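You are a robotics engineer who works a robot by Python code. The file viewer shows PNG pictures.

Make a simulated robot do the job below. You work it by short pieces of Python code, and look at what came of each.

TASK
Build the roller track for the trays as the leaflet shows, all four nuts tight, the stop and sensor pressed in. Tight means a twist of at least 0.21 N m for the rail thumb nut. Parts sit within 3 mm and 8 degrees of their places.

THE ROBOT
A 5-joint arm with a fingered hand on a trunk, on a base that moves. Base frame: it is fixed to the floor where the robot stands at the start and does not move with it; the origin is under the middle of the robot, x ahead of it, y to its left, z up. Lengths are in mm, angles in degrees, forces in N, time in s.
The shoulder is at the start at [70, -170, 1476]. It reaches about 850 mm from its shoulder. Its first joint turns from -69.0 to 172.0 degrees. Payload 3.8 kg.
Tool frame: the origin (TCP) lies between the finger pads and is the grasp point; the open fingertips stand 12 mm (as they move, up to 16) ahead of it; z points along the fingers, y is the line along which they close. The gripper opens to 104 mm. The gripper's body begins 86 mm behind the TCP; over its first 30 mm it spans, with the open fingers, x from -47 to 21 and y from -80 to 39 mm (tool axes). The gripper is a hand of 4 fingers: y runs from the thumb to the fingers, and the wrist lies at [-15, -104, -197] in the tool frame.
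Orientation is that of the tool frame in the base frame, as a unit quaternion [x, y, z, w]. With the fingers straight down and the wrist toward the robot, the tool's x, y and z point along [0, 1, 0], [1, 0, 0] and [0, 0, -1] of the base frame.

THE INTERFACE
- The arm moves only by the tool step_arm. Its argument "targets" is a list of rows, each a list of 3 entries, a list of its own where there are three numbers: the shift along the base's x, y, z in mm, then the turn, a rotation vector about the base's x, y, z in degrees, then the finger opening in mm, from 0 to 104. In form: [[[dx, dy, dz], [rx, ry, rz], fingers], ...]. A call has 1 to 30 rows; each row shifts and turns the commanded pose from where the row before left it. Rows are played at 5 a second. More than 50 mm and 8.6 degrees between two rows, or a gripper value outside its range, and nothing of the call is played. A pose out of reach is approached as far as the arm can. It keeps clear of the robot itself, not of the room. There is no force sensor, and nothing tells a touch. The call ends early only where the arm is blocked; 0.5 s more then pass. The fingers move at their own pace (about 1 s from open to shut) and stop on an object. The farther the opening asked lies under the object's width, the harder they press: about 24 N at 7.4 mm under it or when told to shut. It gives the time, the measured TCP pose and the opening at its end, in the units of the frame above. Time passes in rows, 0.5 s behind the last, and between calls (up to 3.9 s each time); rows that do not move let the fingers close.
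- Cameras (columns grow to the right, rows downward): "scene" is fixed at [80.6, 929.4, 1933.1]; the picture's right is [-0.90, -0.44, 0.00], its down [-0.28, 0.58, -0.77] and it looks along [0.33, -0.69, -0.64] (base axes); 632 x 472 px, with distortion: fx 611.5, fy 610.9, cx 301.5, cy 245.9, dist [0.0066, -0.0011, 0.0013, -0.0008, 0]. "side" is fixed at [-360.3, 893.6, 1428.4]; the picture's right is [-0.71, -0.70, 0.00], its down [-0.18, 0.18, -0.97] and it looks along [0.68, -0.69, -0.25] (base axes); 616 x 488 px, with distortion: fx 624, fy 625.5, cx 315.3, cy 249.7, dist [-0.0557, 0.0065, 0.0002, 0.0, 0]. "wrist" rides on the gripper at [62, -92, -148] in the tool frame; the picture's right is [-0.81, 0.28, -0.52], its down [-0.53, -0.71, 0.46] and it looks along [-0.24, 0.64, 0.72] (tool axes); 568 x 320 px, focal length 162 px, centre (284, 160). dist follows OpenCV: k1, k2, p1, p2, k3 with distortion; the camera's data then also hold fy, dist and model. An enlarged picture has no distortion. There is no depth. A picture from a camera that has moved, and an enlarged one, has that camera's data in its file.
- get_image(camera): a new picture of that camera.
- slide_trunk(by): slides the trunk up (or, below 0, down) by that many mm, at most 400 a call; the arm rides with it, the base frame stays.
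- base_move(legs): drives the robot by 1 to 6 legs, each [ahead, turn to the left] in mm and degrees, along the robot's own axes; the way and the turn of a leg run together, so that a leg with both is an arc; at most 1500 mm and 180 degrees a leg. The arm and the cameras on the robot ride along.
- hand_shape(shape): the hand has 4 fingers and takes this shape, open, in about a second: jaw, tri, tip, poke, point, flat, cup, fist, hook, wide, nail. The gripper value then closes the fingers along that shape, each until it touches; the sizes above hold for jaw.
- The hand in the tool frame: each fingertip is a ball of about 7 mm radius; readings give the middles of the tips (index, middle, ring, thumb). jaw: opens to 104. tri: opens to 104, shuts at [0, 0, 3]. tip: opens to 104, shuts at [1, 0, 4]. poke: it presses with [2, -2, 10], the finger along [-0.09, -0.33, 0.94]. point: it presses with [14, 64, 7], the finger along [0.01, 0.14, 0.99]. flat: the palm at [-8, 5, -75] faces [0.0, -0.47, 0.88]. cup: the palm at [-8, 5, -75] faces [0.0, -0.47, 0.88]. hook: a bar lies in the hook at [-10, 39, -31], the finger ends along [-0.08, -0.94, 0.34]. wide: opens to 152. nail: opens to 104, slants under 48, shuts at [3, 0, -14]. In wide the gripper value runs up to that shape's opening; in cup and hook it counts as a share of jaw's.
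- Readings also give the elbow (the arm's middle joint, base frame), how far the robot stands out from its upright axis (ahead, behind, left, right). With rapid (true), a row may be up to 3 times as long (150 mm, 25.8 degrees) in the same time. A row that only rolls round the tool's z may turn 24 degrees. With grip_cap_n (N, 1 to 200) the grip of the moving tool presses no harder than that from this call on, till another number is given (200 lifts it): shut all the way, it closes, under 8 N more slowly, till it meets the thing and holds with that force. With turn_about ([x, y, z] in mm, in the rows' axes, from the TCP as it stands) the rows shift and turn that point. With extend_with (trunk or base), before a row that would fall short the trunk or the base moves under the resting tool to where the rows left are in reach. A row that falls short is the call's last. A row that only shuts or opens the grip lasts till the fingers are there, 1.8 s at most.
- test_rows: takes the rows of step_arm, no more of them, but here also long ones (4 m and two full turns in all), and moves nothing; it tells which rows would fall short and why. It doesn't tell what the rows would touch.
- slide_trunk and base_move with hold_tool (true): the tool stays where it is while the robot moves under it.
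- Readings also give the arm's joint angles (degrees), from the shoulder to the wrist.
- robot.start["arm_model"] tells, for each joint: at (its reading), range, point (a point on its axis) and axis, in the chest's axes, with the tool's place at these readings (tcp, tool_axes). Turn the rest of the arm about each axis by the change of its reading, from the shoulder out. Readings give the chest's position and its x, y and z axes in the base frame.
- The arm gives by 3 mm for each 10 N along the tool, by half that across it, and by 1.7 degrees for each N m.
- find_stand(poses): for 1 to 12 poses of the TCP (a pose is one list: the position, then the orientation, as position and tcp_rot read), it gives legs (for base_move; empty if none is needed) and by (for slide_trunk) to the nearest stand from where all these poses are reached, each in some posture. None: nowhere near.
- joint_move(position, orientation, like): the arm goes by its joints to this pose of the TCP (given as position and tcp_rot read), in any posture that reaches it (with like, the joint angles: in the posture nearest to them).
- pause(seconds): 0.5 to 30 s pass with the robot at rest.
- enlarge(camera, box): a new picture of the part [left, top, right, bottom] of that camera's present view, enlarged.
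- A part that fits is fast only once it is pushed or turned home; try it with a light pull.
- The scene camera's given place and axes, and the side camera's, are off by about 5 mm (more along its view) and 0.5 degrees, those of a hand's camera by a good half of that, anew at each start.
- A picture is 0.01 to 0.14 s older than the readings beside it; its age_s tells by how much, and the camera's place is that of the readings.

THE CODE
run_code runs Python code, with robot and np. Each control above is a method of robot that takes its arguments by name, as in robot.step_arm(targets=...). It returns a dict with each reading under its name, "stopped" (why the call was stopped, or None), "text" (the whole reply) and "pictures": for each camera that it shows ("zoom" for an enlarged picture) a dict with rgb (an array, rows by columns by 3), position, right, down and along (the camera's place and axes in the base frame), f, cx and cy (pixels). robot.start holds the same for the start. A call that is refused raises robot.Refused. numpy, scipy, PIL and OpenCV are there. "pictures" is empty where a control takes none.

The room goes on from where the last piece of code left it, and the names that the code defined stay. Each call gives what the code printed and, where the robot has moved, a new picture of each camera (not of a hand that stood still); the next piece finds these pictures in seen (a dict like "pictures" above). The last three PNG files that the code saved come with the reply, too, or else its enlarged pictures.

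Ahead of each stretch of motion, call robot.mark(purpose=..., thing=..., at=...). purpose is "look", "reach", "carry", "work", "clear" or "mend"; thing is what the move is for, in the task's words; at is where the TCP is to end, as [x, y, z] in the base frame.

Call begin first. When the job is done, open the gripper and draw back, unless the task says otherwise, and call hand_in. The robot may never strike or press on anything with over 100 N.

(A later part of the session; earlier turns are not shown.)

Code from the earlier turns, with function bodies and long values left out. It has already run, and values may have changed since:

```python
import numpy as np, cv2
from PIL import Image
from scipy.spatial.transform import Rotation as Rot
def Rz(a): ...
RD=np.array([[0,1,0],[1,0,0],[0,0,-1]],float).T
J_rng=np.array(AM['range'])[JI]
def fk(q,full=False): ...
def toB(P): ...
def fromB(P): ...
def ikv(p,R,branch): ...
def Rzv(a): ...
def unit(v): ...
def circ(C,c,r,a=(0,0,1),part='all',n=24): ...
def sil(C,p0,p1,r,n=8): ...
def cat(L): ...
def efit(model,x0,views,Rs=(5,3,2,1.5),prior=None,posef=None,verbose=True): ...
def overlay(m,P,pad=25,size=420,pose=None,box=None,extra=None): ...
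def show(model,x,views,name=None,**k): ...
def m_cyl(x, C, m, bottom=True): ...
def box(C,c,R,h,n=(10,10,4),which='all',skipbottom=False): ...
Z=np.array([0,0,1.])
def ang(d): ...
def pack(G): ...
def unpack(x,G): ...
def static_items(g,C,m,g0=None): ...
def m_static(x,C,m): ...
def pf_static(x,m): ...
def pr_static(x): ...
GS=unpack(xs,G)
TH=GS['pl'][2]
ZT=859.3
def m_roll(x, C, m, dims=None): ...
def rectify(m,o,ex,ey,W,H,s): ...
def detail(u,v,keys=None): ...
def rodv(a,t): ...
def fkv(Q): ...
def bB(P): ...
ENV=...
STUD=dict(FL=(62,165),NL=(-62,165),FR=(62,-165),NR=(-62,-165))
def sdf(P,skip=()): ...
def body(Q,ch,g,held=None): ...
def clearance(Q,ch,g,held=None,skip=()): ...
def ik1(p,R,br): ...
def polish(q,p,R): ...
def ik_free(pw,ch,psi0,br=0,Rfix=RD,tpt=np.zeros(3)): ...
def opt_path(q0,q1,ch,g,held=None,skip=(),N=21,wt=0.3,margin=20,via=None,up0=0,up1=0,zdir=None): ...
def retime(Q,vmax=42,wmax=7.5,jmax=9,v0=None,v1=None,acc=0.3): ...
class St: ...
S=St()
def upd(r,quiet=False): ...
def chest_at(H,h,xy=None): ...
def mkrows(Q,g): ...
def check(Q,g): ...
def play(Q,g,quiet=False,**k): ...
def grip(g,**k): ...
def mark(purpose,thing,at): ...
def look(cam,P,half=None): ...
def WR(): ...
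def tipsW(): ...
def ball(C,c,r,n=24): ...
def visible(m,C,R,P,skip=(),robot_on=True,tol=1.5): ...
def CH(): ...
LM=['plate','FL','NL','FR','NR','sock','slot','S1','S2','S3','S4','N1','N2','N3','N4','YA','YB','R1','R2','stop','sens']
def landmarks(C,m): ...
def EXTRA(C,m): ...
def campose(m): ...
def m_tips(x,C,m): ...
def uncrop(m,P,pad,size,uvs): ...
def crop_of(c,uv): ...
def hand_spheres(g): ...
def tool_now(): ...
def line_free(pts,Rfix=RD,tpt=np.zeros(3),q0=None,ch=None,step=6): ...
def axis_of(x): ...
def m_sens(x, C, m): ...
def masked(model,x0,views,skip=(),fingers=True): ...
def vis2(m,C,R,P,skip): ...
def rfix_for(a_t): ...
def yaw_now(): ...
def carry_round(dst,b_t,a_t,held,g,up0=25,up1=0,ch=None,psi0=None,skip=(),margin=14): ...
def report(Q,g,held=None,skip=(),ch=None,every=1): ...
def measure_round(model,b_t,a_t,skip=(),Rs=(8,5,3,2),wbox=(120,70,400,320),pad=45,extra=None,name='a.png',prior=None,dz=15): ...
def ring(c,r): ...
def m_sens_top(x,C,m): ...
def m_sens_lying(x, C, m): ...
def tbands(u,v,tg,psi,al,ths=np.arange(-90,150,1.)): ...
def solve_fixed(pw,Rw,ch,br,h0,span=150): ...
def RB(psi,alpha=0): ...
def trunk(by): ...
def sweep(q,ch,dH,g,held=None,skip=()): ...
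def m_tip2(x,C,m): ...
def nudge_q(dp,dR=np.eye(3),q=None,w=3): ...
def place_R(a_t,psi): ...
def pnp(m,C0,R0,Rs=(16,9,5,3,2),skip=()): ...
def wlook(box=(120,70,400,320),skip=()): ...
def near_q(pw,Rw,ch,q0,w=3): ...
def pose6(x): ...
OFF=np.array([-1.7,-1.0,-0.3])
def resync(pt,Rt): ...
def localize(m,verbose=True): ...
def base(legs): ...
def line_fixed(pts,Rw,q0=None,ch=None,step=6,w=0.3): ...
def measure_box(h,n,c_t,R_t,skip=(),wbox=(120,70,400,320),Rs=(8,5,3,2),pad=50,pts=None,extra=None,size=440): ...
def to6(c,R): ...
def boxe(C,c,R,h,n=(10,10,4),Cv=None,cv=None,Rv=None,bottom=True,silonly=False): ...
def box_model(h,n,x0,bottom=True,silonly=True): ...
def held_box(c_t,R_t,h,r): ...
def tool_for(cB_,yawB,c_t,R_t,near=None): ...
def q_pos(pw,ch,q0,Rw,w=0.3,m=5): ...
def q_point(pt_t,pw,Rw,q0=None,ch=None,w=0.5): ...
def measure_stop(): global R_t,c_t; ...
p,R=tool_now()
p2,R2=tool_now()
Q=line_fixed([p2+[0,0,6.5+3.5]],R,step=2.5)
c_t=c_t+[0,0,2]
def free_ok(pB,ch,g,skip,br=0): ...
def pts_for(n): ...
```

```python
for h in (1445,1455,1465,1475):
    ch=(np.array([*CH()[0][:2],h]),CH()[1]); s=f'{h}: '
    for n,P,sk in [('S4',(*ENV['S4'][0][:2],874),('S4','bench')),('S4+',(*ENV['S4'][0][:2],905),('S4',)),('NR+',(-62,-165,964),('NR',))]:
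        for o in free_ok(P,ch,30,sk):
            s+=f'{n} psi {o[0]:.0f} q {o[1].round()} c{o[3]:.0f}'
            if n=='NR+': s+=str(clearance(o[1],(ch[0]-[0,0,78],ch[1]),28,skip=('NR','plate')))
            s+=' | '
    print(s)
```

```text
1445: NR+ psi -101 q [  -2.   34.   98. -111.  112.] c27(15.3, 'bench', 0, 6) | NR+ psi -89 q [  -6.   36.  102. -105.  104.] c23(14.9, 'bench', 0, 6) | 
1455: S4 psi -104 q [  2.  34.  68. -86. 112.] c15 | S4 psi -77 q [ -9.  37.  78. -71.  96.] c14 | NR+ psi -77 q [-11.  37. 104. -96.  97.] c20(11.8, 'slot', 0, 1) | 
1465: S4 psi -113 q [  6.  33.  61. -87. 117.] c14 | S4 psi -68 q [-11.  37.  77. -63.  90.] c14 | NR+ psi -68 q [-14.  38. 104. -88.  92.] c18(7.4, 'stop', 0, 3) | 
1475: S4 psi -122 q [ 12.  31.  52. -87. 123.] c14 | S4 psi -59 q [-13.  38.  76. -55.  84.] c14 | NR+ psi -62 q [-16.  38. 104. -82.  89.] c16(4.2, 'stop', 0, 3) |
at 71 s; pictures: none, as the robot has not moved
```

```python
def m_stopL(C,m): return [boxe(C,fromB([0,-180,908.9]),Rz(TH),[24.6,6.9,37.2],(12,5,16),silonly=True),m_sens_top([*fromB([0,175,871.4]),0,0],C,m)]
PLACED=[]
def EXTRA(C,m): return m_stopL(C,m)+[f(C,m) for f in PLACED]
def sync_reading(): resync(S.p+OFF,S.R)
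mark('clear','stop',tool_now()[0]+[0,0,35]); grip(30); trunk(1458-CH()[0][2]); sync_reading()
TP=np.array([0,0.3,0])
def plan_reach_round(n,zg,g,hover=28,psi0=None,br=0,**k):
    c=fromB([*ENV[n][0][:2],zg]); qg,psi=ik_free(c,CH(),yaw_now() if psi0 is None else TH+psi0,br,RD,TP); Rg=Rz(psi)@RD
    qh=q_point(TP,c+[0,0,hover],Rg,qg,w=0.5)
    Qp=opt_path(S.q,qh,CH(),g,wt=0.4,up1=25,margin=12,**k); return Qp,c,Rg
Qp,cg,Rg=plan_reach_round('S4',874,34,psi0=-72,up0=10); Q=retime(Qp,vmax=28); report(Q,34,every=2); t=check(Q,34); print(t)
assert clearance(Q,CH(),34)[0]>4 and t.startswith('every')
mark('reach','spacer',cg); play(Q,34)
def m_spacer(x,C,m):
    a=axis_of(x); b=np.asarray(x[:3])
    return cat([circ(C,b+a*19.5,10.6,a,part='back',n=24),sil(C,b+a*2,b+a*17,10.82,7),circ(C,b+a*0.3,10.7,a,part='front',n=28),circ(C,b+a*19.1,4.1,a,n=16)])
LM.remove('S4'); p,R=tool_now()
x,b_t,a_t=measure_round(m_spacer,R.T@(np.array([*GS['S4'],ZT])-p),R.T@Z,skip=('S4',),dz=10,pad=35)
```

```text
t 72.4 stop None | B [   1.5 -182.3  938.4] yawB -88.8 | meas-cmd [1.6 1.5 4.2] [-0.14  0.25 -0.08] | g 30.1 | q [  4.4  35.1  88.  -98.3  98.3] dq [ 0.4  0.1  0.2 -0.7 -0.3] | chest [   0.3   -1.2 1423.2] H 23.90
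tips [[8.4, 22.0, 4.6], [-8.5, 22.3, 3.4], [-25.3, -6.9, -56.5], [0.3, -23.8, 2.9]]
t 73.5 stop None | B [   1.7 -183.2  971. ] yawB -88.8 | meas-cmd [1.9 0.6 5.6] [-0.27  0.22 -0.09] | g 30.5 | q [  4.4  35.3  88.5 -99.1  98.3] dq [ 0.4  0.3  0.7 -1.5 -0.3] | chest [   0.5   -1.4 1454.6] H 23.92
   [  -0. -184.  971.] yaw -89 tilt 2 q [  5.  35.  88. -99.  98.] clear 18 stop 12
   [  -6. -194.  985.] yaw -85 tilt 1 q [  1.  38.  93. -98.  97.] clear 28 stop 12
   [ -35. -224.  960.] yaw -81 tilt 4 q [ -6.  40.  92. -92.  97.] clear 15 stop 12
   [ -58. -243.  922.] yaw -77 tilt 4 q [-11.  40.  88. -82.  97.] clear 27 NR 16
   [ -60. -245.  902.] yaw -75 tilt 2 q [-12.  40.  85. -75.  97.] clear 15 S4 12
every row is in reach
t 75.5 stop None | B [ -57.2 -245.3  904.1] yawB -75.1 | meas-cmd [ 1.7 -1.5  1.9] [-0.22 -0.08 -0.19] | g 33.8 | q [-12.   40.   85.5 -75.8  96.9] dq [-0.1  0.3  0.3 -0.4  0.3] | chest [   0.1   -1.1 1454.7] H 23.92
pnp 332 0.68 tool B [ -60.95 -245.62  903.13] vs expected [-0.97 -0.95  1.18] [-0.32 -0.14 -0.27] vs reading [-2.   0.  -0.7] rot left [-0.16 -0.06 -0.01]
fit med 0.35 used [17, 51, 47] [17, 51, 47]
foot B [ -59.78 -244.79  859.19] lean B [ 0.26 -1.07] in tool [ 1.45 -2.37 43.88] [-0.003  0.062 -0.998] change [ 1.37 -1.15  1.24]
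at 76 s; pictures: scene, wrist, side, a.png
```

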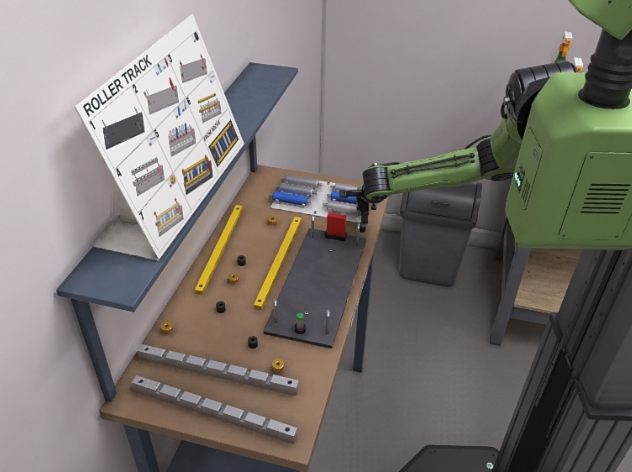

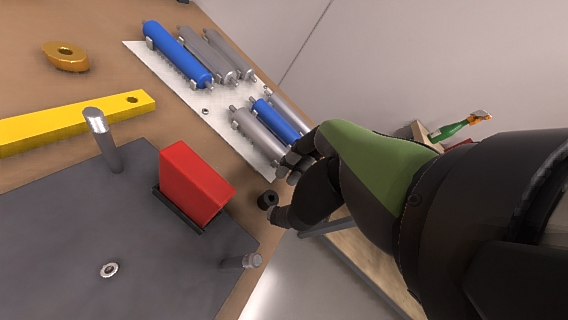

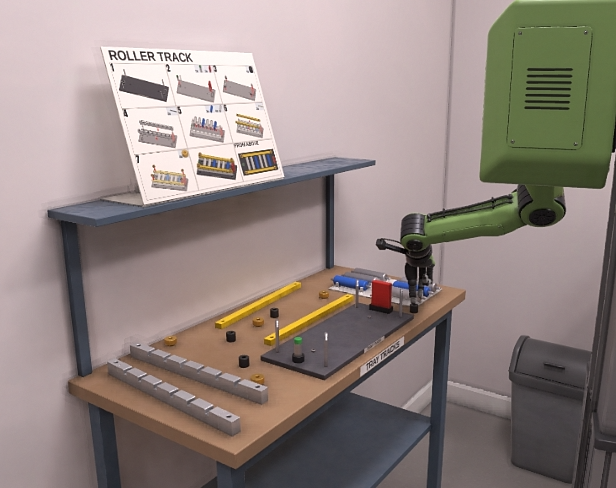

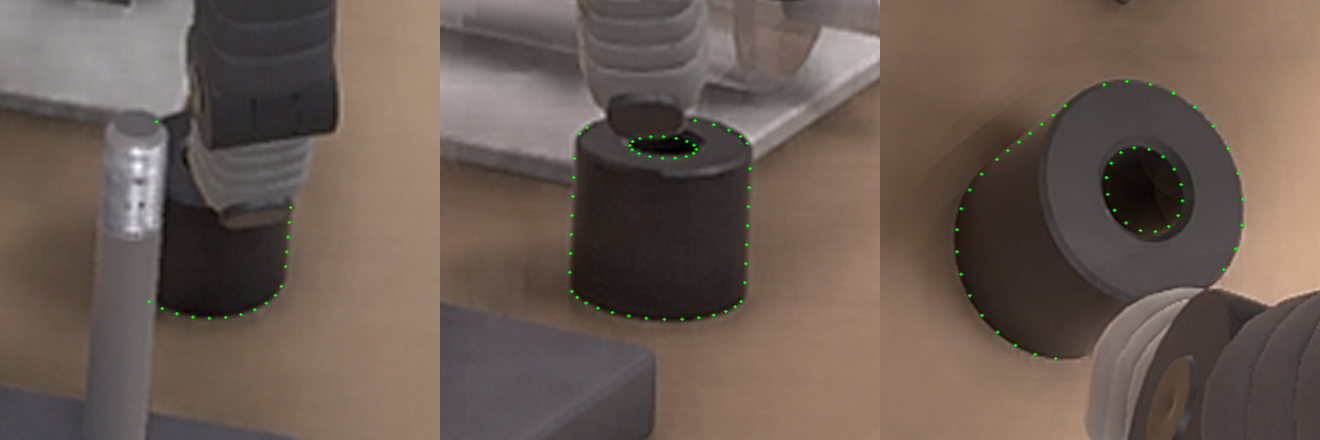

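```python
STOP_Z=944.7
def descend_grip(cg,Rg,g,cap,tp=TP,mid=16):
    q=S.q; Q=[q]; p0=tool_now()[0]+tool_now()[1]@tp
    for P in [cg+[0,0,mid+0.4*(p0[2]-cg[2]-mid)],cg+[0,0,mid],cg+[0,0,mid/2],cg]: Q.append(q_point(tp,P,Rg,Q[-1],w=0.5))
    Q=retime(np.array(Q),vmax=12); play(Q,np.linspace(S.g,g,len(Q)-1),grip_cap_n=cap,quiet=True); grip(0)
def carry_to_stud(n,b_t,a_t,r,hgt,gap=4,psi0=None,up0=25,g=22,vmax=30,thing='spacer'):
    held=np.array([[*(b_t+a_t*hgt/2),max(r,hgt/2)]]); dst=fromB([*STUD[n],STOP_Z+gap]); Rf=rfix_for(a_t)
    q1,psi=ik_free(dst,CH(),yaw_now() if psi0 is None else TH+psi0,0,Rf,b_t)
    p,R=tool_now(); mid=(p+R@b_t+dst)/2; mid[2]=dst[2]+8; qm=q_point(b_t,mid,Rz((psi+yaw_now())/2)@RD,(S.q+q1)/2)
    Q=retime(opt_path(S.q,q1,CH(),g,held=held,via=[qm],up0=up0,up1=12,margin=12,wt=0.6),vmax=vmax)
    c=clearance(Q[2:-2],CH(),g,held); t=check(Q,0); print(len(Q),c,t,'psi',round(psi-TH))
    assert c[0]>3 and t.startswith('every'); mark('carry',thing,dst-Rz(psi)@Rf@b_t); play(Q,0); print(S.tips.tolist())
def stud_pts(n): return ring(fromB([*STUD[n],STOP_Z]),3)
cg=np.array([*x[:2],875.]); descend_grip(cg,Rg,30,5); del ENV['S4']
b_t=np.array([0,1,15.7]); a_t=np.array([0,0,-1.])
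carry_to_stud('NR',b_t,a_t,11,20,psi0=-72)
x,b_t,a_t=measure_round(m_spacer,b_t,a_t,dz=5,pad=45,extra=stud_pts('NR'))
```

```text
t 78.3 stop None | B [ -57.7 -242.1  874.3] yawB -74.6 | meas-cmd [ 0.2  1.6 -0.9] [0.01 0.25 0.18] | g 13.4 | q [ -9.6  37.5  78.9 -70.6  94.6] dq [ 0.1 -0.   0.2 -0.4 -0.3] | chest [   0.    -1.1 1454.7] H 23.92
tips [[8.9, 12.8, 6.0], [-8.6, 14.4, 3.6], [-25.3, -7.0, -59.8], [0.0, -16.7, 2.9]]
9 (12.1, 'NR', 2, 14) every row is in reach psi -73
t 80.4 stop None | B [ -61.3 -163.2  965.5] yawB -73.1 | meas-cmd [-0.9  0.   1. ] [-0.12 -0.03  0.16] | g 14.5 | q [-12.3  37.9 105.5 -94.   95.2] dq [-0.2  0.1  0.5 -0.3 -0. ] | chest [   0.2   -1.3 1454.7] H 23.91
[[9.3, 12.0, 3.3], [-9.3, 13.3, 2.4], [-24.3, -4.8, -63.8], [0.6, -16.3, 2.6]]
pnp 437 0.79 tool B [ -63.82 -164.14  964.24] vs expected [-1.54 -0.11 -0.15] [-0.04 -0.14  0.15] vs reading [-0.6 -0.3 -1. ] rot left [-0.05 -0.02 -0.  ]
fit med 0.32 used [15, 24, 36] [15, 25, 36]
foot B [ -65.07 -163.9   949.85] lean B [1.56 0.81] in tool [-1.15 -0.62 14.39] [ 0.032 -0.004 -0.999] change [-1.15 -1.62 -1.31]
at 80 s; pictures: scene, wrist, side, a.png
```

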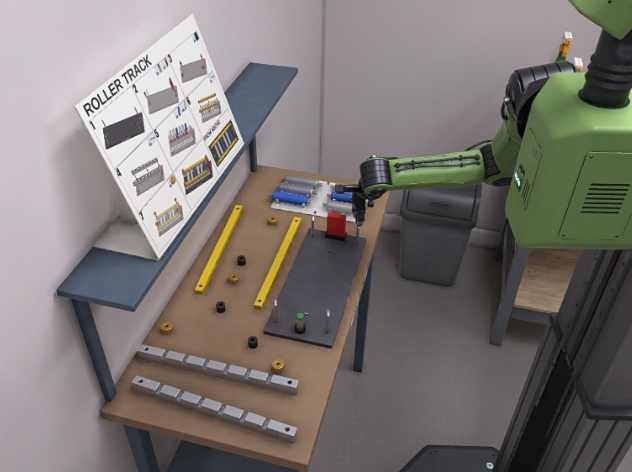

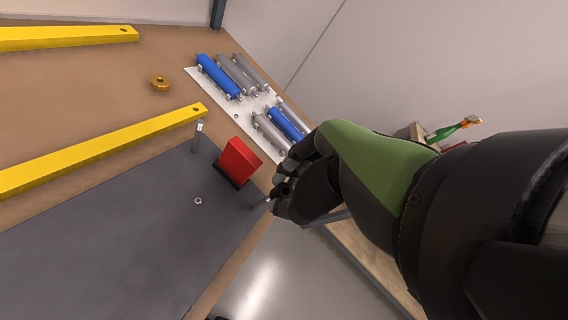

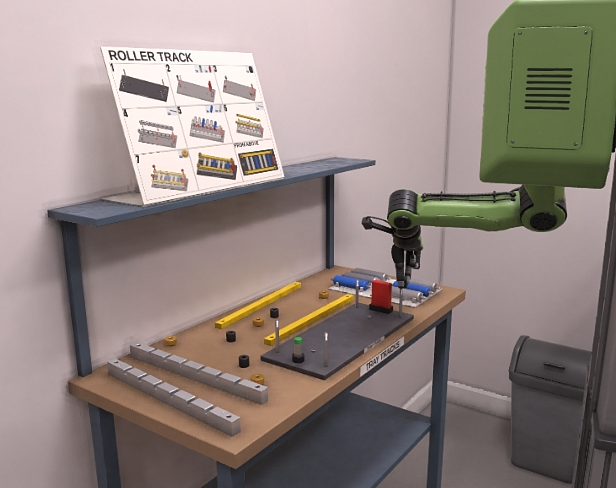

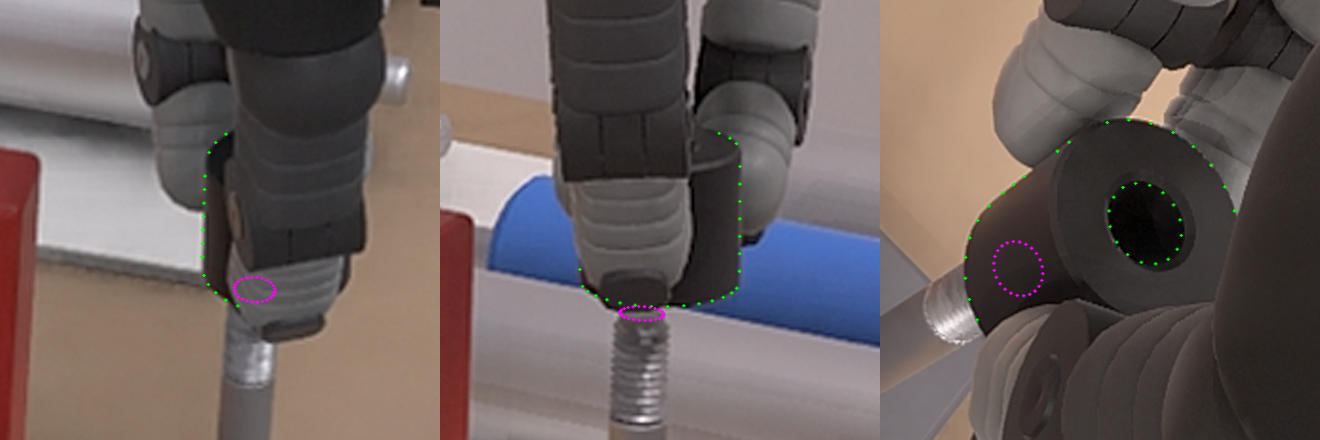

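```python
def measure_round(model,b_t,a_t,skip=(),Rs=(8,5,3,2),wbox=(120,70,400,320),pad=45,extra=None,name='a.png',prior=None,dz=15,size=400):
    mw=wlook(wbox); b=S.pn+S.Rn@b_t; a=S.Rn@a_t; P=b+Z*dz; VA=[look('scene',P),look('side',P),mw]
    x0=np.array([*b,np.degrees(np.arctan(a[0]/a[2])),np.degrees(np.arctan(a[1]/a[2]))]); mm=masked(model,x0,VA,skip); x=efit(mm,x0,VA,Rs=Rs,prior=prior or (lambda x:(x-x0)/[3,3,3,4,4]))
    b2=S.Rn.T@(x[:3]-S.pn); a2=S.Rn.T@axis_of(x)
    print('foot B',toB(x[:3]).round(2),'lean B',(Rz(-TH)[:2,:2]@x[3:5]).round(2),'in tool',b2.round(2),a2.round(3),'change',(b2-b_t).round(2))
    show(mm,x,VA,name,size=size,pad=pad,extra=extra); S.VA=VA; return x,b2,a2
def onto_stud(n,b_t,a_t,z_end,fixed=False,wz=1.0):
    p,R=tool_now(); b=p+R@b_t; Rw=Rz(yaw_now()-ang(rfix_for(a_t)[:,1]))@rfix_for(a_t); tgt=lambda z:fromB([*STUD[n],z])
    zs=[max(b[2]-1.5,STOP_Z+2),STOP_Z+1.2,STOP_Z-0.5]+list(np.linspace(STOP_Z-0.5,z_end,max(2,int((STOP_Z-z_end)/2.5)+1))[1:])
    Q=[S.q]
    for z in zs:
        q=q_point(b_t,tgt(z),Rw,Q[-1]) if fixed else ik_free(tgt(z),CH(),yaw_now(),0,rfix_for(a_t),b_t)[0]
        Q.append(q)
    Q=np.array(Q); dR=np.degrees(Rot.from_matrix(fk(Q[1])[1]@fk(Q[0])[1].T).magnitude())
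    if dR>4: k=int(dR//4)+1; Q=np.vstack([[ (q_point(b_t,b+(tgt(zs[0])-b)*t,CH()[1]@fk(Q[0]+(Q[1]-Q[0])*t)[1],Q[0]+(Q[1]-Q[0])*t) if t>0 else Q[0]) for t in np.linspace(0,1,k+1)[:-1]],Q[1:]])
    return Q
Q=onto_stud('NR',b_t,a_t,941.3,fixed=True); mark('work','spacer',fromB([-62,-165,886])); play(Q,0)
x,b_t,a_t=measure_round(m_spacer,b_t,a_t,dz=5,pad=45,skip=('NR',))
```

```text
t 81.6 stop None | B [ -57.7 -163.   955.4] yawB -73.2 | meas-cmd [ 1.4  1.8 -0.5] [-0.05  0.46 -0.09] | g 14.6 | q [-12.6  37.5 103.9 -90.9  96.2] dq [ 0.6 -0.3 -0.2 -0.6 -0.6] | chest [   0.1   -1.3 1454.7] H 23.91
pnp 426 0.77 tool B [ -60.46 -164.54  955.58] vs expected [ 0.68  0.94 -0.13] [-0.04  0.29 -0.  ] vs reading [-0.8 -0.9  0.5] rot left [-0.04 -0.02 -0.  ]
fit med 0.32 used [16, 21, 37] [16, 24, 37]
foot B [ -61.77 -164.45  940.97] lean B [1.83 0.41] in tool [-1.63 -0.35 14.57] [ 0.06  -0.005 -0.998] change [-0.48  0.27  0.19]
at 82 s; pictures: scene, wrist, side, a.png
```

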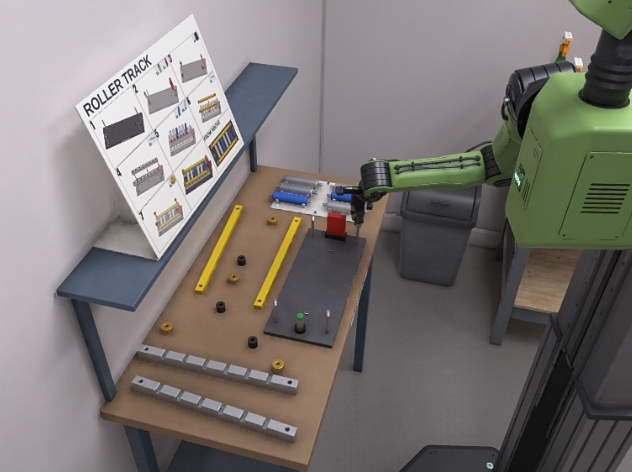

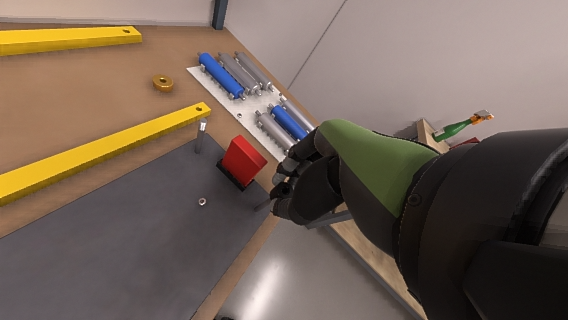

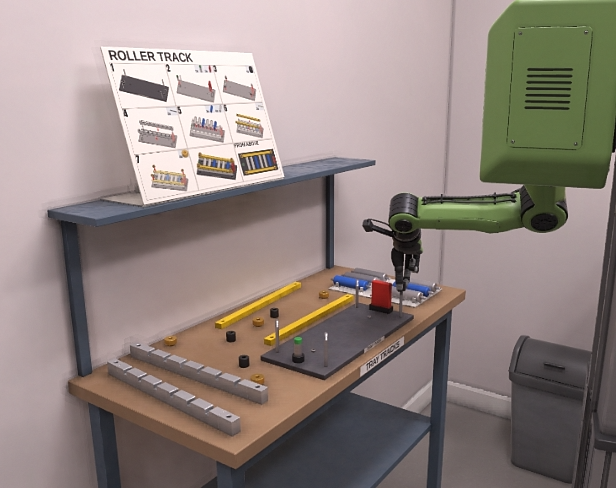

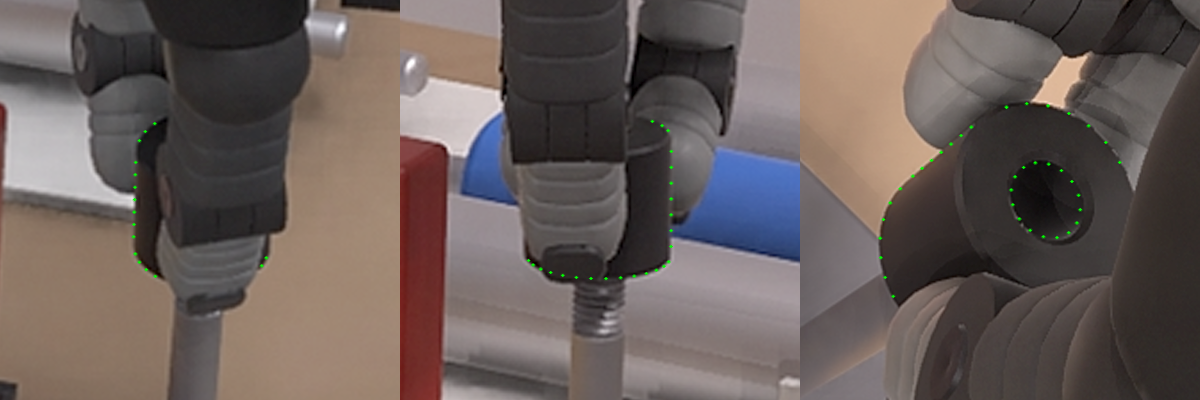

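```python
print(clearance(S.q,(CH()[0]-[0,0,69],CH()[1]),30,skip=('NR','plate')))
trunk(-(x[2]-872.0)); print(S.tips.tolist())
x,b_t,a_t=measure_round(m_spacer,b_t,a_t,dz=5,pad=45,skip=('NR',))
```

```text
(9.3, 'slot', 0, 1)
t 82.8 stop None | B [ -57.5 -163.2  885.5] yawB -73.2 | meas-cmd [ 1.5  0.9 -1.3] [-0.06  0.13 -0.11] | g 14.6 | q [-12.7  37.5 103.8 -90.8  96.2] dq [ 0.1 -0.1 -0.  -0.2 -0.2] | chest [  -0.2   -1.7 1386. ] H 23.92
[[9.3, 12.0, 3.3], [-8.8, 14.0, 3.1], [-24.3, -4.8, -63.8], [0.6, -16.3, 2.6]]
pnp 257 0.75 tool B [ -60.88 -164.65  886.44] vs expected [-0.42 -0.11 -0.17] [ 0.05  0.1  -0.03] vs reading [-1.4 -1.   1.2] rot left [0.03 0.01 0.  ]
fit med 0.33 used [14, 24, 28] [14, 24, 36]
foot B [ -61.66 -164.77  871.95] lean B [-0.63  2.27] in tool [-1.15  0.02 14.46] [ 0.027 -0.05  -0.998] change [ 0.47  0.36 -0.11]
at 83 s; pictures: scene, wrist, side, a.png
```

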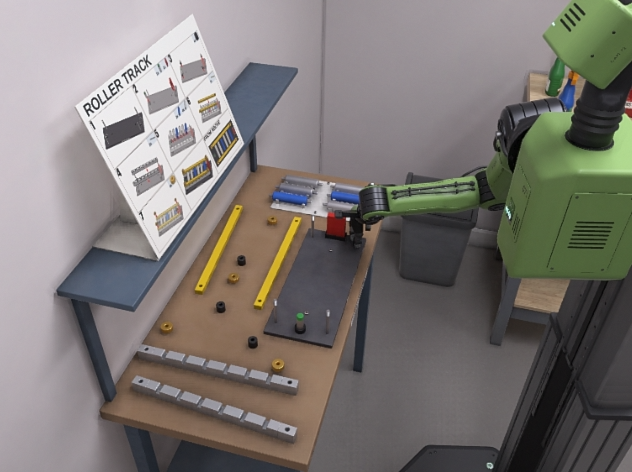

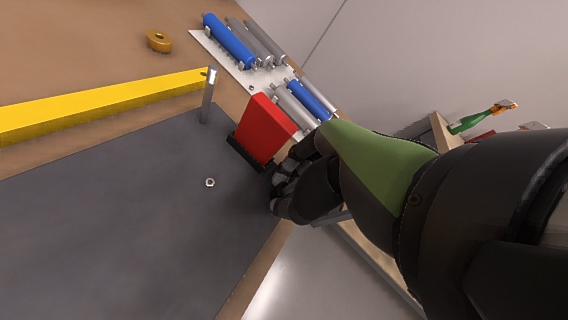

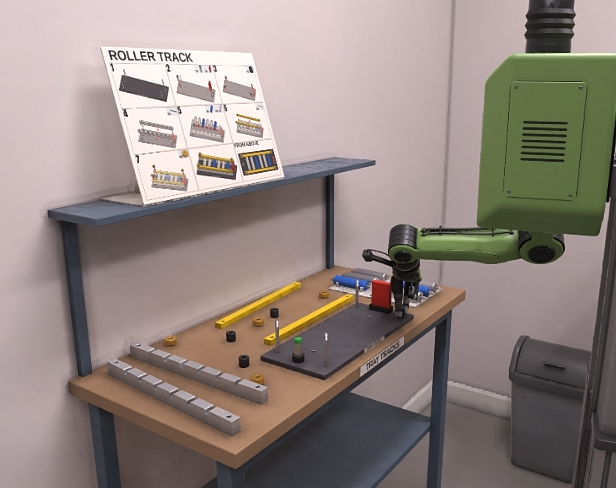

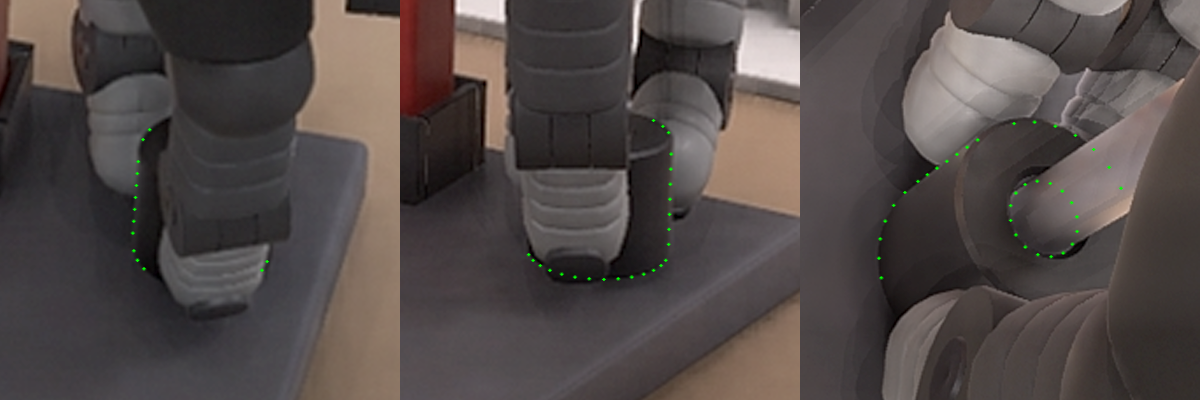

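```python
def leave_stud(n,ztop=962,dpsi=0):
    """rise along the stud, pinch open"""
    p,R=tool_now(); Q=[S.q]
    for t in np.linspace(0,1,7)[1:]:
        z=p[2]+(ztop-p[2])*t; Q.append(q_pos(np.array([*p[:2],z]),CH(),Q[-1],CH()[1]@fk(Q[-1])[1]*0+Rz(dpsi*t)@R,w=0.3))
    return np.array(Q)
def leave_free(ztop=962):
    p,R=tool_now(); return line_free([[*p[:2],ztop]],RD,step=12)
def reach_from(Qa,n,zg,g,hover=28,psi0=None,via=None):
    c=fromB([*ENV[n][0][:2],zg]); qg,psi=ik_free(c,CH(),TH+psi0,0,RD,TP); Rg=Rz(psi)@RD
    qh=q_point(TP,c+[0,0,hover],Rg,qg,w=0.5)
    pa,Ra=fk(Qa[-1]); pa=CH()[0]+CH()[1]@pa; mid=(pa+c)/2; mid[2]=pa[2]+12
    qm=q_pos(mid,CH(),(Qa[-1]+qh)/2,Rz((psi+ang((CH()[1]@Ra)[:,1]))/2)@RD)
    Qb=opt_path(Qa[-1],qh,CH(),g,wt=0.4,up0=10,up1=25,margin=14,via=[qm]); return np.vstack([Qa,Qb[1:]]),c,Rg
ENV['spNR']=([-62,-165,ZT+22],[0,0,10],0,11)
Qa=leave_stud('NR'); Qp,cg,Rg=reach_from(Qa,'S3',875,34,psi0=-17); Q=retime(Qp,vmax=34); report(Q,32,skip=('spNR',),every=2); t=check(Q,32); print(t)
```

```text
[ -61. -165.  886.] yaw -73 tilt 2 q [-13.  37. 104. -91.  96.] clear 3 plate 6
   [ -61. -165.  913.] yaw -73 tilt 2 q [-13.  39. 108. -96.  97.] clear 10 NR 12
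   [ -51. -162.  969.] yaw -73 tilt 5 q [ -10.   42.  115. -105.   95.] clear 16 stop 0
   [  10. -142.  987.] yaw -64 tilt 4 q [   0.   39.  110. -101.   81.] clear 31 stop 6
   [  71. -116.  997.] yaw -53 tilt 2 q [ 11.  35. 102. -95.  66.] clear 47 FR 6
   [129. -84. 991.] yaw -41 tilt 2 q [ 20.  29.  90. -86.  52.] clear 83 shelf 23
   [180. -48. 967.] yaw -30 tilt 2 q [ 27.  23.  76. -74.  39.] clear 67 shelf 24
   [211. -23. 926.] yaw -20 tilt 1 q [ 33.  19.  60. -60.  29.] clear 36 S3 0
   [215. -19. 903.] yaw -17 tilt 1 q [ 34.  18.  52. -54.  25.] clear 16 S3 0
every row is in reach
at 83 s; pictures: scene, wrist, side
```

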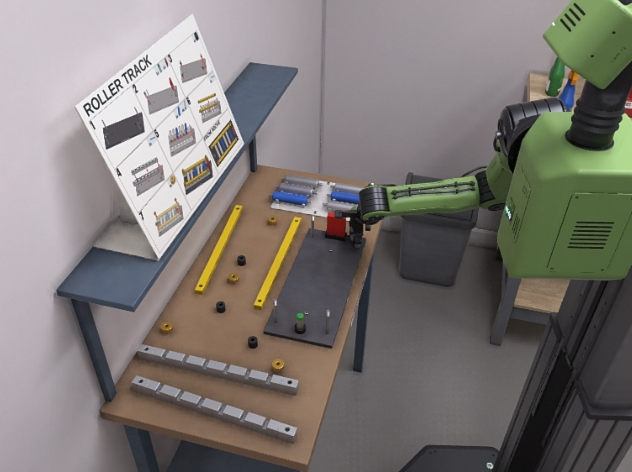

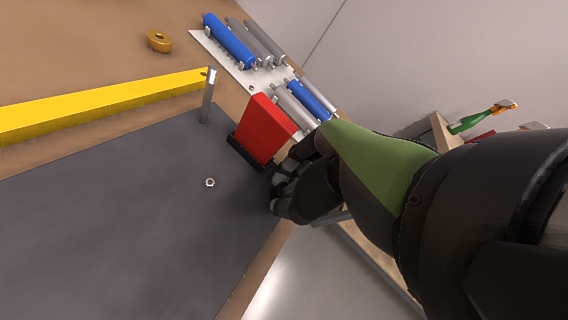

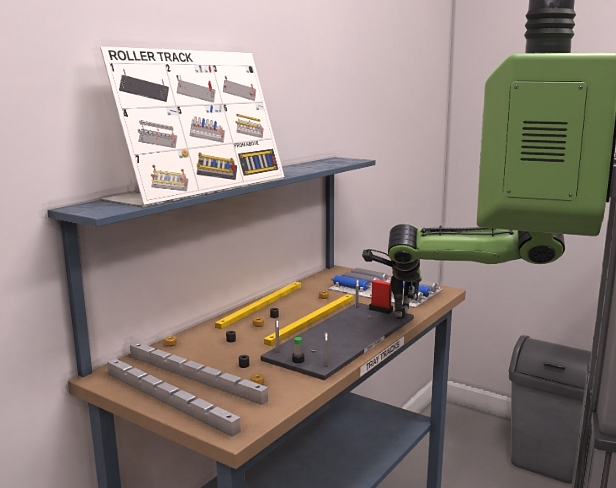

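```python
def pick_round(n,model,zg,g,cap,Rg,thing):
    LM.remove(n); p,R=tool_now()
    x,_,_=measure_round(model,R.T@(np.array([*GS[n],ZT])-p),R.T@Z,skip=(n,),dz=10,pad=35,name=None)
    assert np.linalg.norm(x[:2]-GS[n])<2.5
    cg=np.array([*(x[:2]+GS[n])/2,zg]); qg,psi=ik_free(cg,CH(),ang(Rg[:,1]),0,RD,TP); mark('reach',thing,cg); descend_grip(cg,Rz(psi)@RD,g,cap); del ENV[n]
mark('clear','spacer',tool_now()[0]+[0,0,75]); grip(32)
mark('reach','spacer',cg); play(Q,np.linspace(32,34,len(Q)-1)*0+32)
pick_round('S3',m_spacer,875,32,5,Rg,'spacer')
b_t=np.array([-0.5,0,15.0]); a_t=np.array([0,0,-1.])
carry_to_stud('FR',b_t,a_t,11,20,psi0=-65)
x,b_t,a_t=measure_round(m_spacer,b_t,a_t,dz=5,pad=45,extra=stud_pts('FR'))
```

```text
t 84.0 stop None | B [ -58.8 -163.   886.5] yawB -73.2 | meas-cmd [-0.1 -0.2 -1. ] [-0.06  0.06 -0.07] | g 30.1 | q [-12.7  37.4 103.6 -90.6  96.2] dq [ 0.  -0.1 -0.1  0.1 -0.1] | chest [  -0.    -0.6 1386.9] H 23.92
tips [[8.1, 22.6, 4.0], [-9.0, 24.0, 4.4], [-24.5, -7.0, -55.8], [0.3, -24.2, 4.1]]
t 88.3 stop None | B [218.6 -19.5 902.9] yawB -16.6 | meas-cmd [ 1.6 -1.7 -1.1] [-0.04 -0.06  0.03] | g 30.7 | q [ 34.4  18.4  52.2 -53.4  24.7] dq [-0.   0.1 -0.3  0.4  0.2] | chest [   0.1   -0.6 1386.9] H 23.92
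pnp 150 0.84 tool B [215.75 -19.93 902.27] vs expected [ 0.67 -0.59 -0.72] [ 0.1  -0.01 -0.06] vs reading [-1.1  0.1 -0.3] rot left [0.1  0.03 0.07]
fit med 0.22 used [56, 56, 46] [56, 56, 46]
foot B [215.37 -19.3  859.45] lean B [ 0.04 -0.29] in tool [ 0.88 -0.75 42.82] [-0.014  0.007 -1.   ] change [ 0.5  -0.87 -0.88]
t 90.8 stop None | B [218.  -17.4 875.3] yawB -16.4 | meas-cmd [1.  1.2 0.1] [ 0.07 -0.09 -0.06] | g 12.9 | q [ 35.8  17.7  44.4 -47.1  24.3] dq [-0.1  0.   0.3 -0.3  0.1] | chest [  -0.    -0.6 1386.9] H 23.92
tips [[8.8, 13.0, 5.4], [-9.4, 14.2, 3.4], [-24.5, -7.0, -55.8], [-0.1, -16.4, 4.2]]
14 (18.7, 'FR', 9, 25) every row is in reach psi -66
t 94.4 stop None | B [  64.3 -162.   962.8] yawB -66.1 | meas-cmd [-0.3  2.  -1. ] [ 0.17 -0.2   0.28] | g 11.6 | q [ 10.9  36.3  91.8 -94.4  75.7] dq [-0.1 -0.1  0.3  0.1 -0. ] | chest [   0.1   -0.7 1386.9] H 23.91
[[8.8, 13.0, 5.4], [-9.1, 13.2, 3.7], [-25.1, -4.2, -64.0], [-0.1, -16.4, 4.2]]
pnp 374 0.79 tool B [  62.53 -163.88  962.7 ] vs expected [ 0.06  0.91 -0.99] [ 0.16 -0.22  0.3 ] vs reading [ 0.3 -1.1  0.2] rot left [0.05 0.01 0.02]
fit med 0.39 used [15, 25, 36] [15, 25, 36]
foot B [  60.69 -163.8   946.51] lean B [2.5  1.57] in tool [-1.72 -0.83 16.19] [ 0.055 -0.007 -0.998] change [-1.22 -0.83  1.19]
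at 94 s; pictures: scene, wrist, side, a.png
```

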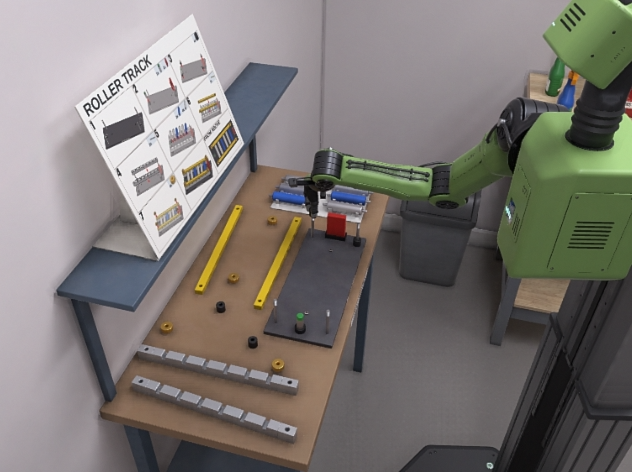

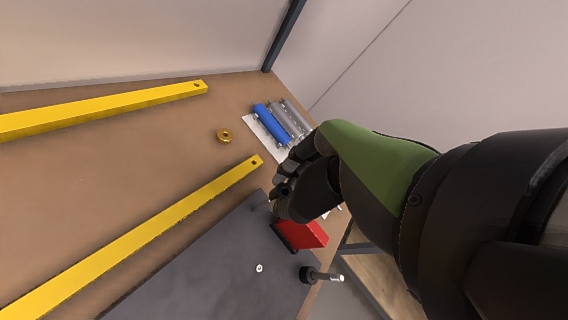

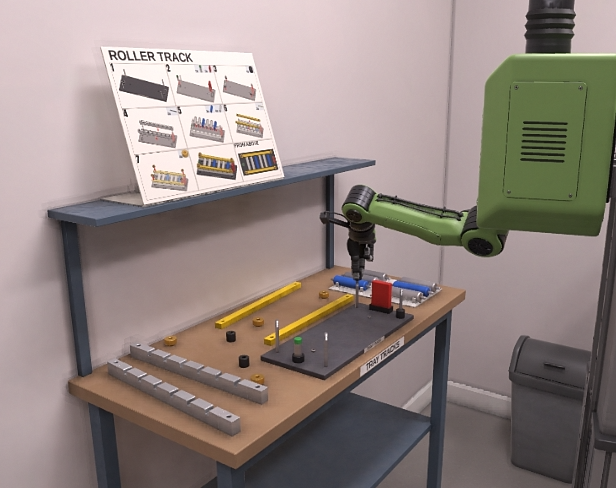

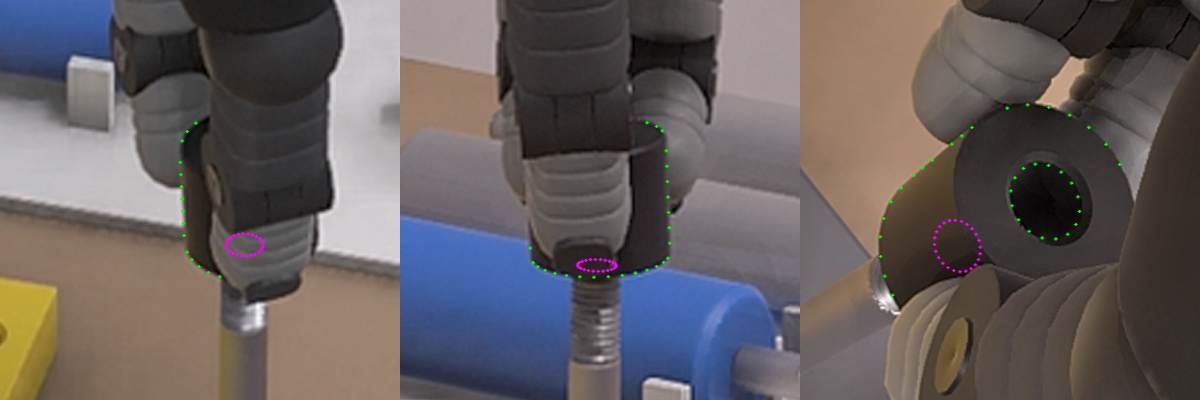

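```python
def spacer_down(n,b_t,a_t):
    a_c=unit(a_t*0.6+np.array([0,0,-1.])*0.4)
    Q=onto_stud(n,b_t,a_c,941.0); mark('work','spacer',fromB([*STUD[n],887]))
    Qd=line_free([fromB([*STUD[n],872.3])],rfix_for(a_c),b_t+0,q0=Q[-1],step=8); c=clearance(Qd,CH(),22,skip=(n,'plate')); print(len(Q),c,'yaw',[round(ang((CH()[1]@fk(q)[1])[:,1])-TH) for q in (S.q,Q[-1],Qd[-1])]); assert c[0]>2.5
    play(Q,0); x,b2,a2=measure_round(m_spacer,b_t,a_t,dz=5,pad=45,skip=(n,))
    assert x[2]<942.6 and np.linalg.norm(toB(x[:3])[:2]-STUD[n])<1.2
    a_c=unit(a2*0.4+np.array([0,0,-1.])*0.6); mid=b2+a2*10; b3=mid-a_c*10
    p,R=tool_now(); Rf=Rz(-yaw_now())@R
    Q=retime(line_free([fromB([*STUD[n],930]),fromB([*STUD[n],872.0])],Rf,b3,step=8),vmax=14); play(Q,0)
    x,b2,a2=measure_round(m_spacer,b2,a2,dz=5,pad=45,skip=(n,)); ENV['sp'+n]=([*STUD[n],ZT+22],[0,0,10],0,11); return x
x=spacer_down('FR',b_t,a_t)
```

```text
5 (4.6, 'stop', 9, 18) yaw [-66, -69, -56]
t 95.6 stop None | B [  66.3 -162.8  959.5] yawB -68.9 | meas-cmd [0.7 1.9 2.2] [ 0.11  0.31 -0.24] | g 11.6 | q [ 11.   36.1  90.6 -93.9  78.8] dq [ 0.4 -0.1 -0.1 -0.5 -0.2] | chest [   0.1   -0.7 1386.9] H 23.92
pnp 379 0.78 tool B [  63.79 -165.4   958.52] vs expected [ 0.36 -0.    1.29] [ 0.08  0.16 -0.3 ] vs reading [-0.3 -2.  -0.7] rot left [0.06 0.01 0.02]
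fit med 0.28 used [20, 25, 37] [20, 25, 37]
foot B [  62.29 -165.08  942.12] lean B [1.18 0.63] in tool [-1.79 -0.74 16.35] [ 0.054 -0.008 -0.999] change [-0.07  0.09  0.17]
t 97.7 stop None | B [  66.5 -163.   888.5] yawB -55.9 | meas-cmd [ 1.2  1.6 -0. ] [ 0.09 -0.05  0.09] | g 14.4 | q [  6.3  33.9  82.8 -74.7  70.9] dq [ 0.1 -0.   0.1 -0.1 -0.2] | chest [  -0.    -0.8 1386.9] H 23.91
pnp 225 0.77 tool B [  63.47 -164.97  888.52] vs expected [0.18 0.22 0.13] [ 0.18 -0.13  0.23] vs reading [-0.9 -1.4  0.3] rot left [0.14 0.05 0.05]
fit med 0.28 used [23, 28, 29] [26, 28, 37]
foot B [  62.59 -164.96  872.32] lean B [-1.07 -0.33] in tool [-1.26 -0.43 16.17] [ 0.015 -0.009 -1.   ] change [ 0.52  0.31 -0.18]
at 98 s; pictures: scene, wrist, side, a.png
```

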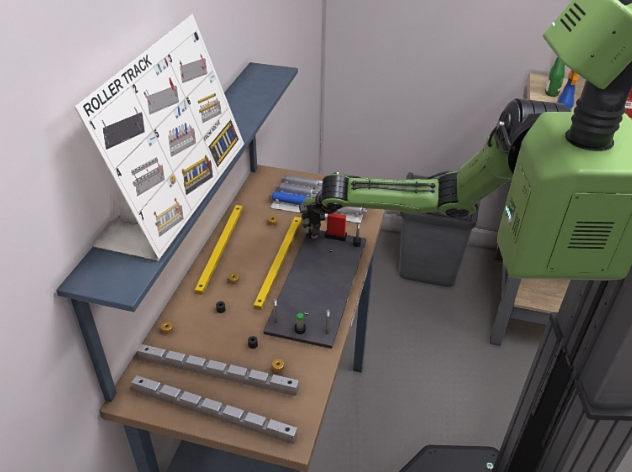

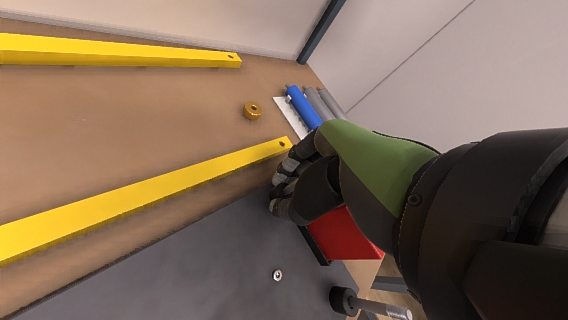

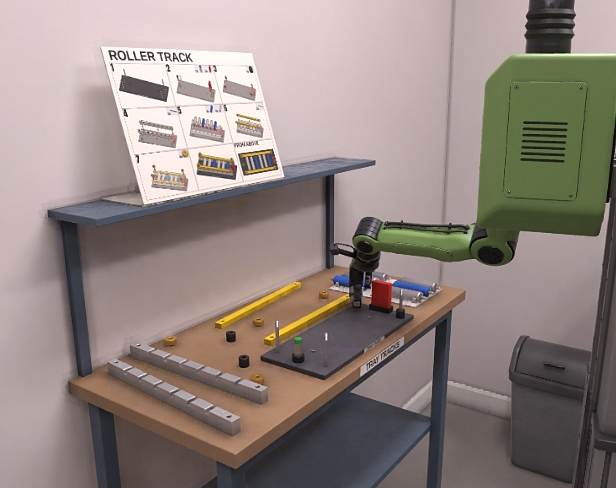

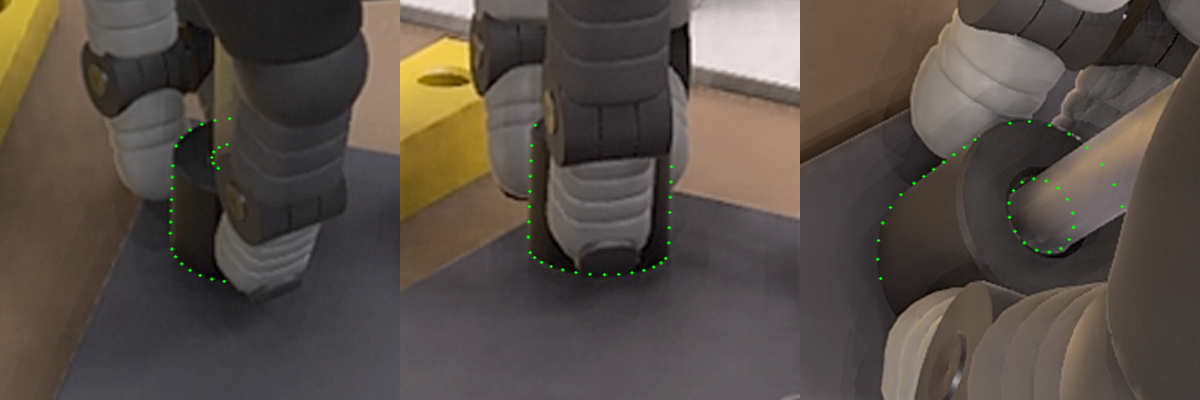

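```python
def next_spacer(frm,n,stud,psi_pick,psi_place):
    Qa=leave_stud(frm); Qp,cg,Rg=reach_from(Qa,n,875,34,psi0=psi_pick); Q=retime(Qp,vmax=36); c=clearance(Q[2:],CH(),32,skip=('sp'+frm,)); t=check(Q,32); print(len(Q),c,t)
    assert c[0]>3 and t.startswith('every')
    mark('clear','spacer',tool_now()[0]+[0,0,75]); grip(32)
    mark('reach','spacer',cg); play(Q,32)
    pick_round(n,m_spacer,875,32,5,Rg,'spacer')
    b_t=np.array([-1.4,-0.6,15.5]); a_t=unit([0.03,0,-1.])
    carry_to_stud(stud,b_t,a_t,11,20,psi0=psi_place,gap=5)
    return measure_round(m_spacer,b_t,a_t,dz=5,pad=45,extra=stud_pts(stud))
x,b_t,a_t=next_spacer('FR','S2','FL',4,10)
```

```text
17 (9.5, 'FR', 1, 12) every row is in reach
t 99.0 stop None | B [  66.6 -162.7  888.7] yawB -55.9 | meas-cmd [1.  1.4 0. ] [ 0.06  0.14 -0.1 ] | g 29.2 | q [  6.3  33.9  82.8 -74.7  71. ] dq [ 0.3 -0.   0.  -0.3 -0.2] | chest [  -0.    -0.6 1386.9] H 23.92
tips [[9.8, 22.9, 3.6], [-9.1, 22.1, 4.2], [-25.2, -6.8, -56.5], [0.0, -24.4, 3.4]]
t 102.8 stop None | B [207.3 155.4 902.9] yawB 6.5 | meas-cmd [ 1.2  0.3 -0.3] [ 0.1   0.2  -0.21] | g 29.6 | q [ 36.1   4.5  53.8 -53.2   6. ] dq [ 0.3  0.  -0.4  0.   0.2] | chest [  -0.    -0.5 1386.9] H 23.92
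pnp 144 0.72 tool B [205.23 155.26 903.03] vs expected [1.04 1.05 0.03] [ 0.13  0.2  -0.13] vs reading [-0.3  0.5  0.4] rot left [0.04 0.01 0.03]
fit med 0.24 used [56, 56, 46] [56, 56, 46]
foot B [204.46 154.41 859.6 ] lean B [ 0.08 -0.18] in tool [-0.76 -0.76 43.43] [-0.003 -0.001 -1.   ] change [-0.86 -1.05 -0.27]
t 105.1 stop None | B [205.1 154.4 875.2] yawB 7.2 | meas-cmd [-0.8 -0.8  0. ] [-0.23 -0.12  0.47] | g 12.2 | q [ 36.8   4.3  46.7 -46.8   5.3] dq [-0.2 -0.   0.3 -0.2 -0.5] | chest [   0.1   -0.5 1386.9] H 23.92
tips [[10.5, 12.7, 5.6], [-8.4, 15.3, 4.1], [-25.1, -6.5, -56.4], [-0.4, -15.0, 3.5]]
12 (16.8, 'bench', 0, 25) every row is in reach psi 10
t 107.7 stop None | B [ 64.9 167.3 964.2] yawB 10.0 | meas-cmd [ 0.5  0.6 -1.2] [-0.22 -0.02  0.4 ] | g 12.0 | q [ 12.6   1.4 103.8 -79.4   4.7] dq [-0.  -0.  -0.1  0.1 -0.5] | chest [   0.1   -0.4 1386.9] H 23.91
[[9.4, 12.7, 4.7], [-8.8, 13.4, 3.4], [-25.1, -4.7, -63.6], [-0.4, -15.0, 3.5]]
pnp 392 0.83 tool B [ 62.46 166.23 964.8 ] vs expected [ 0.03  0.19 -0.43] [-0.16 -0.12  0.43] vs reading [-0.5 -0.5  0.9] rot left [0.04 0.02 0.03]
fit med 0.28 used [40, 42, 36] [40, 42, 36]
foot B [ 62.54 165.63 950.17] lean B [ 1.87 -1.26] in tool [-0.97 -0.04 14.61] [-0.002  0.03  -1.   ] change [ 0.43  0.56 -0.89]
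at 108 s; pictures: scene, wrist, side, a.png
```

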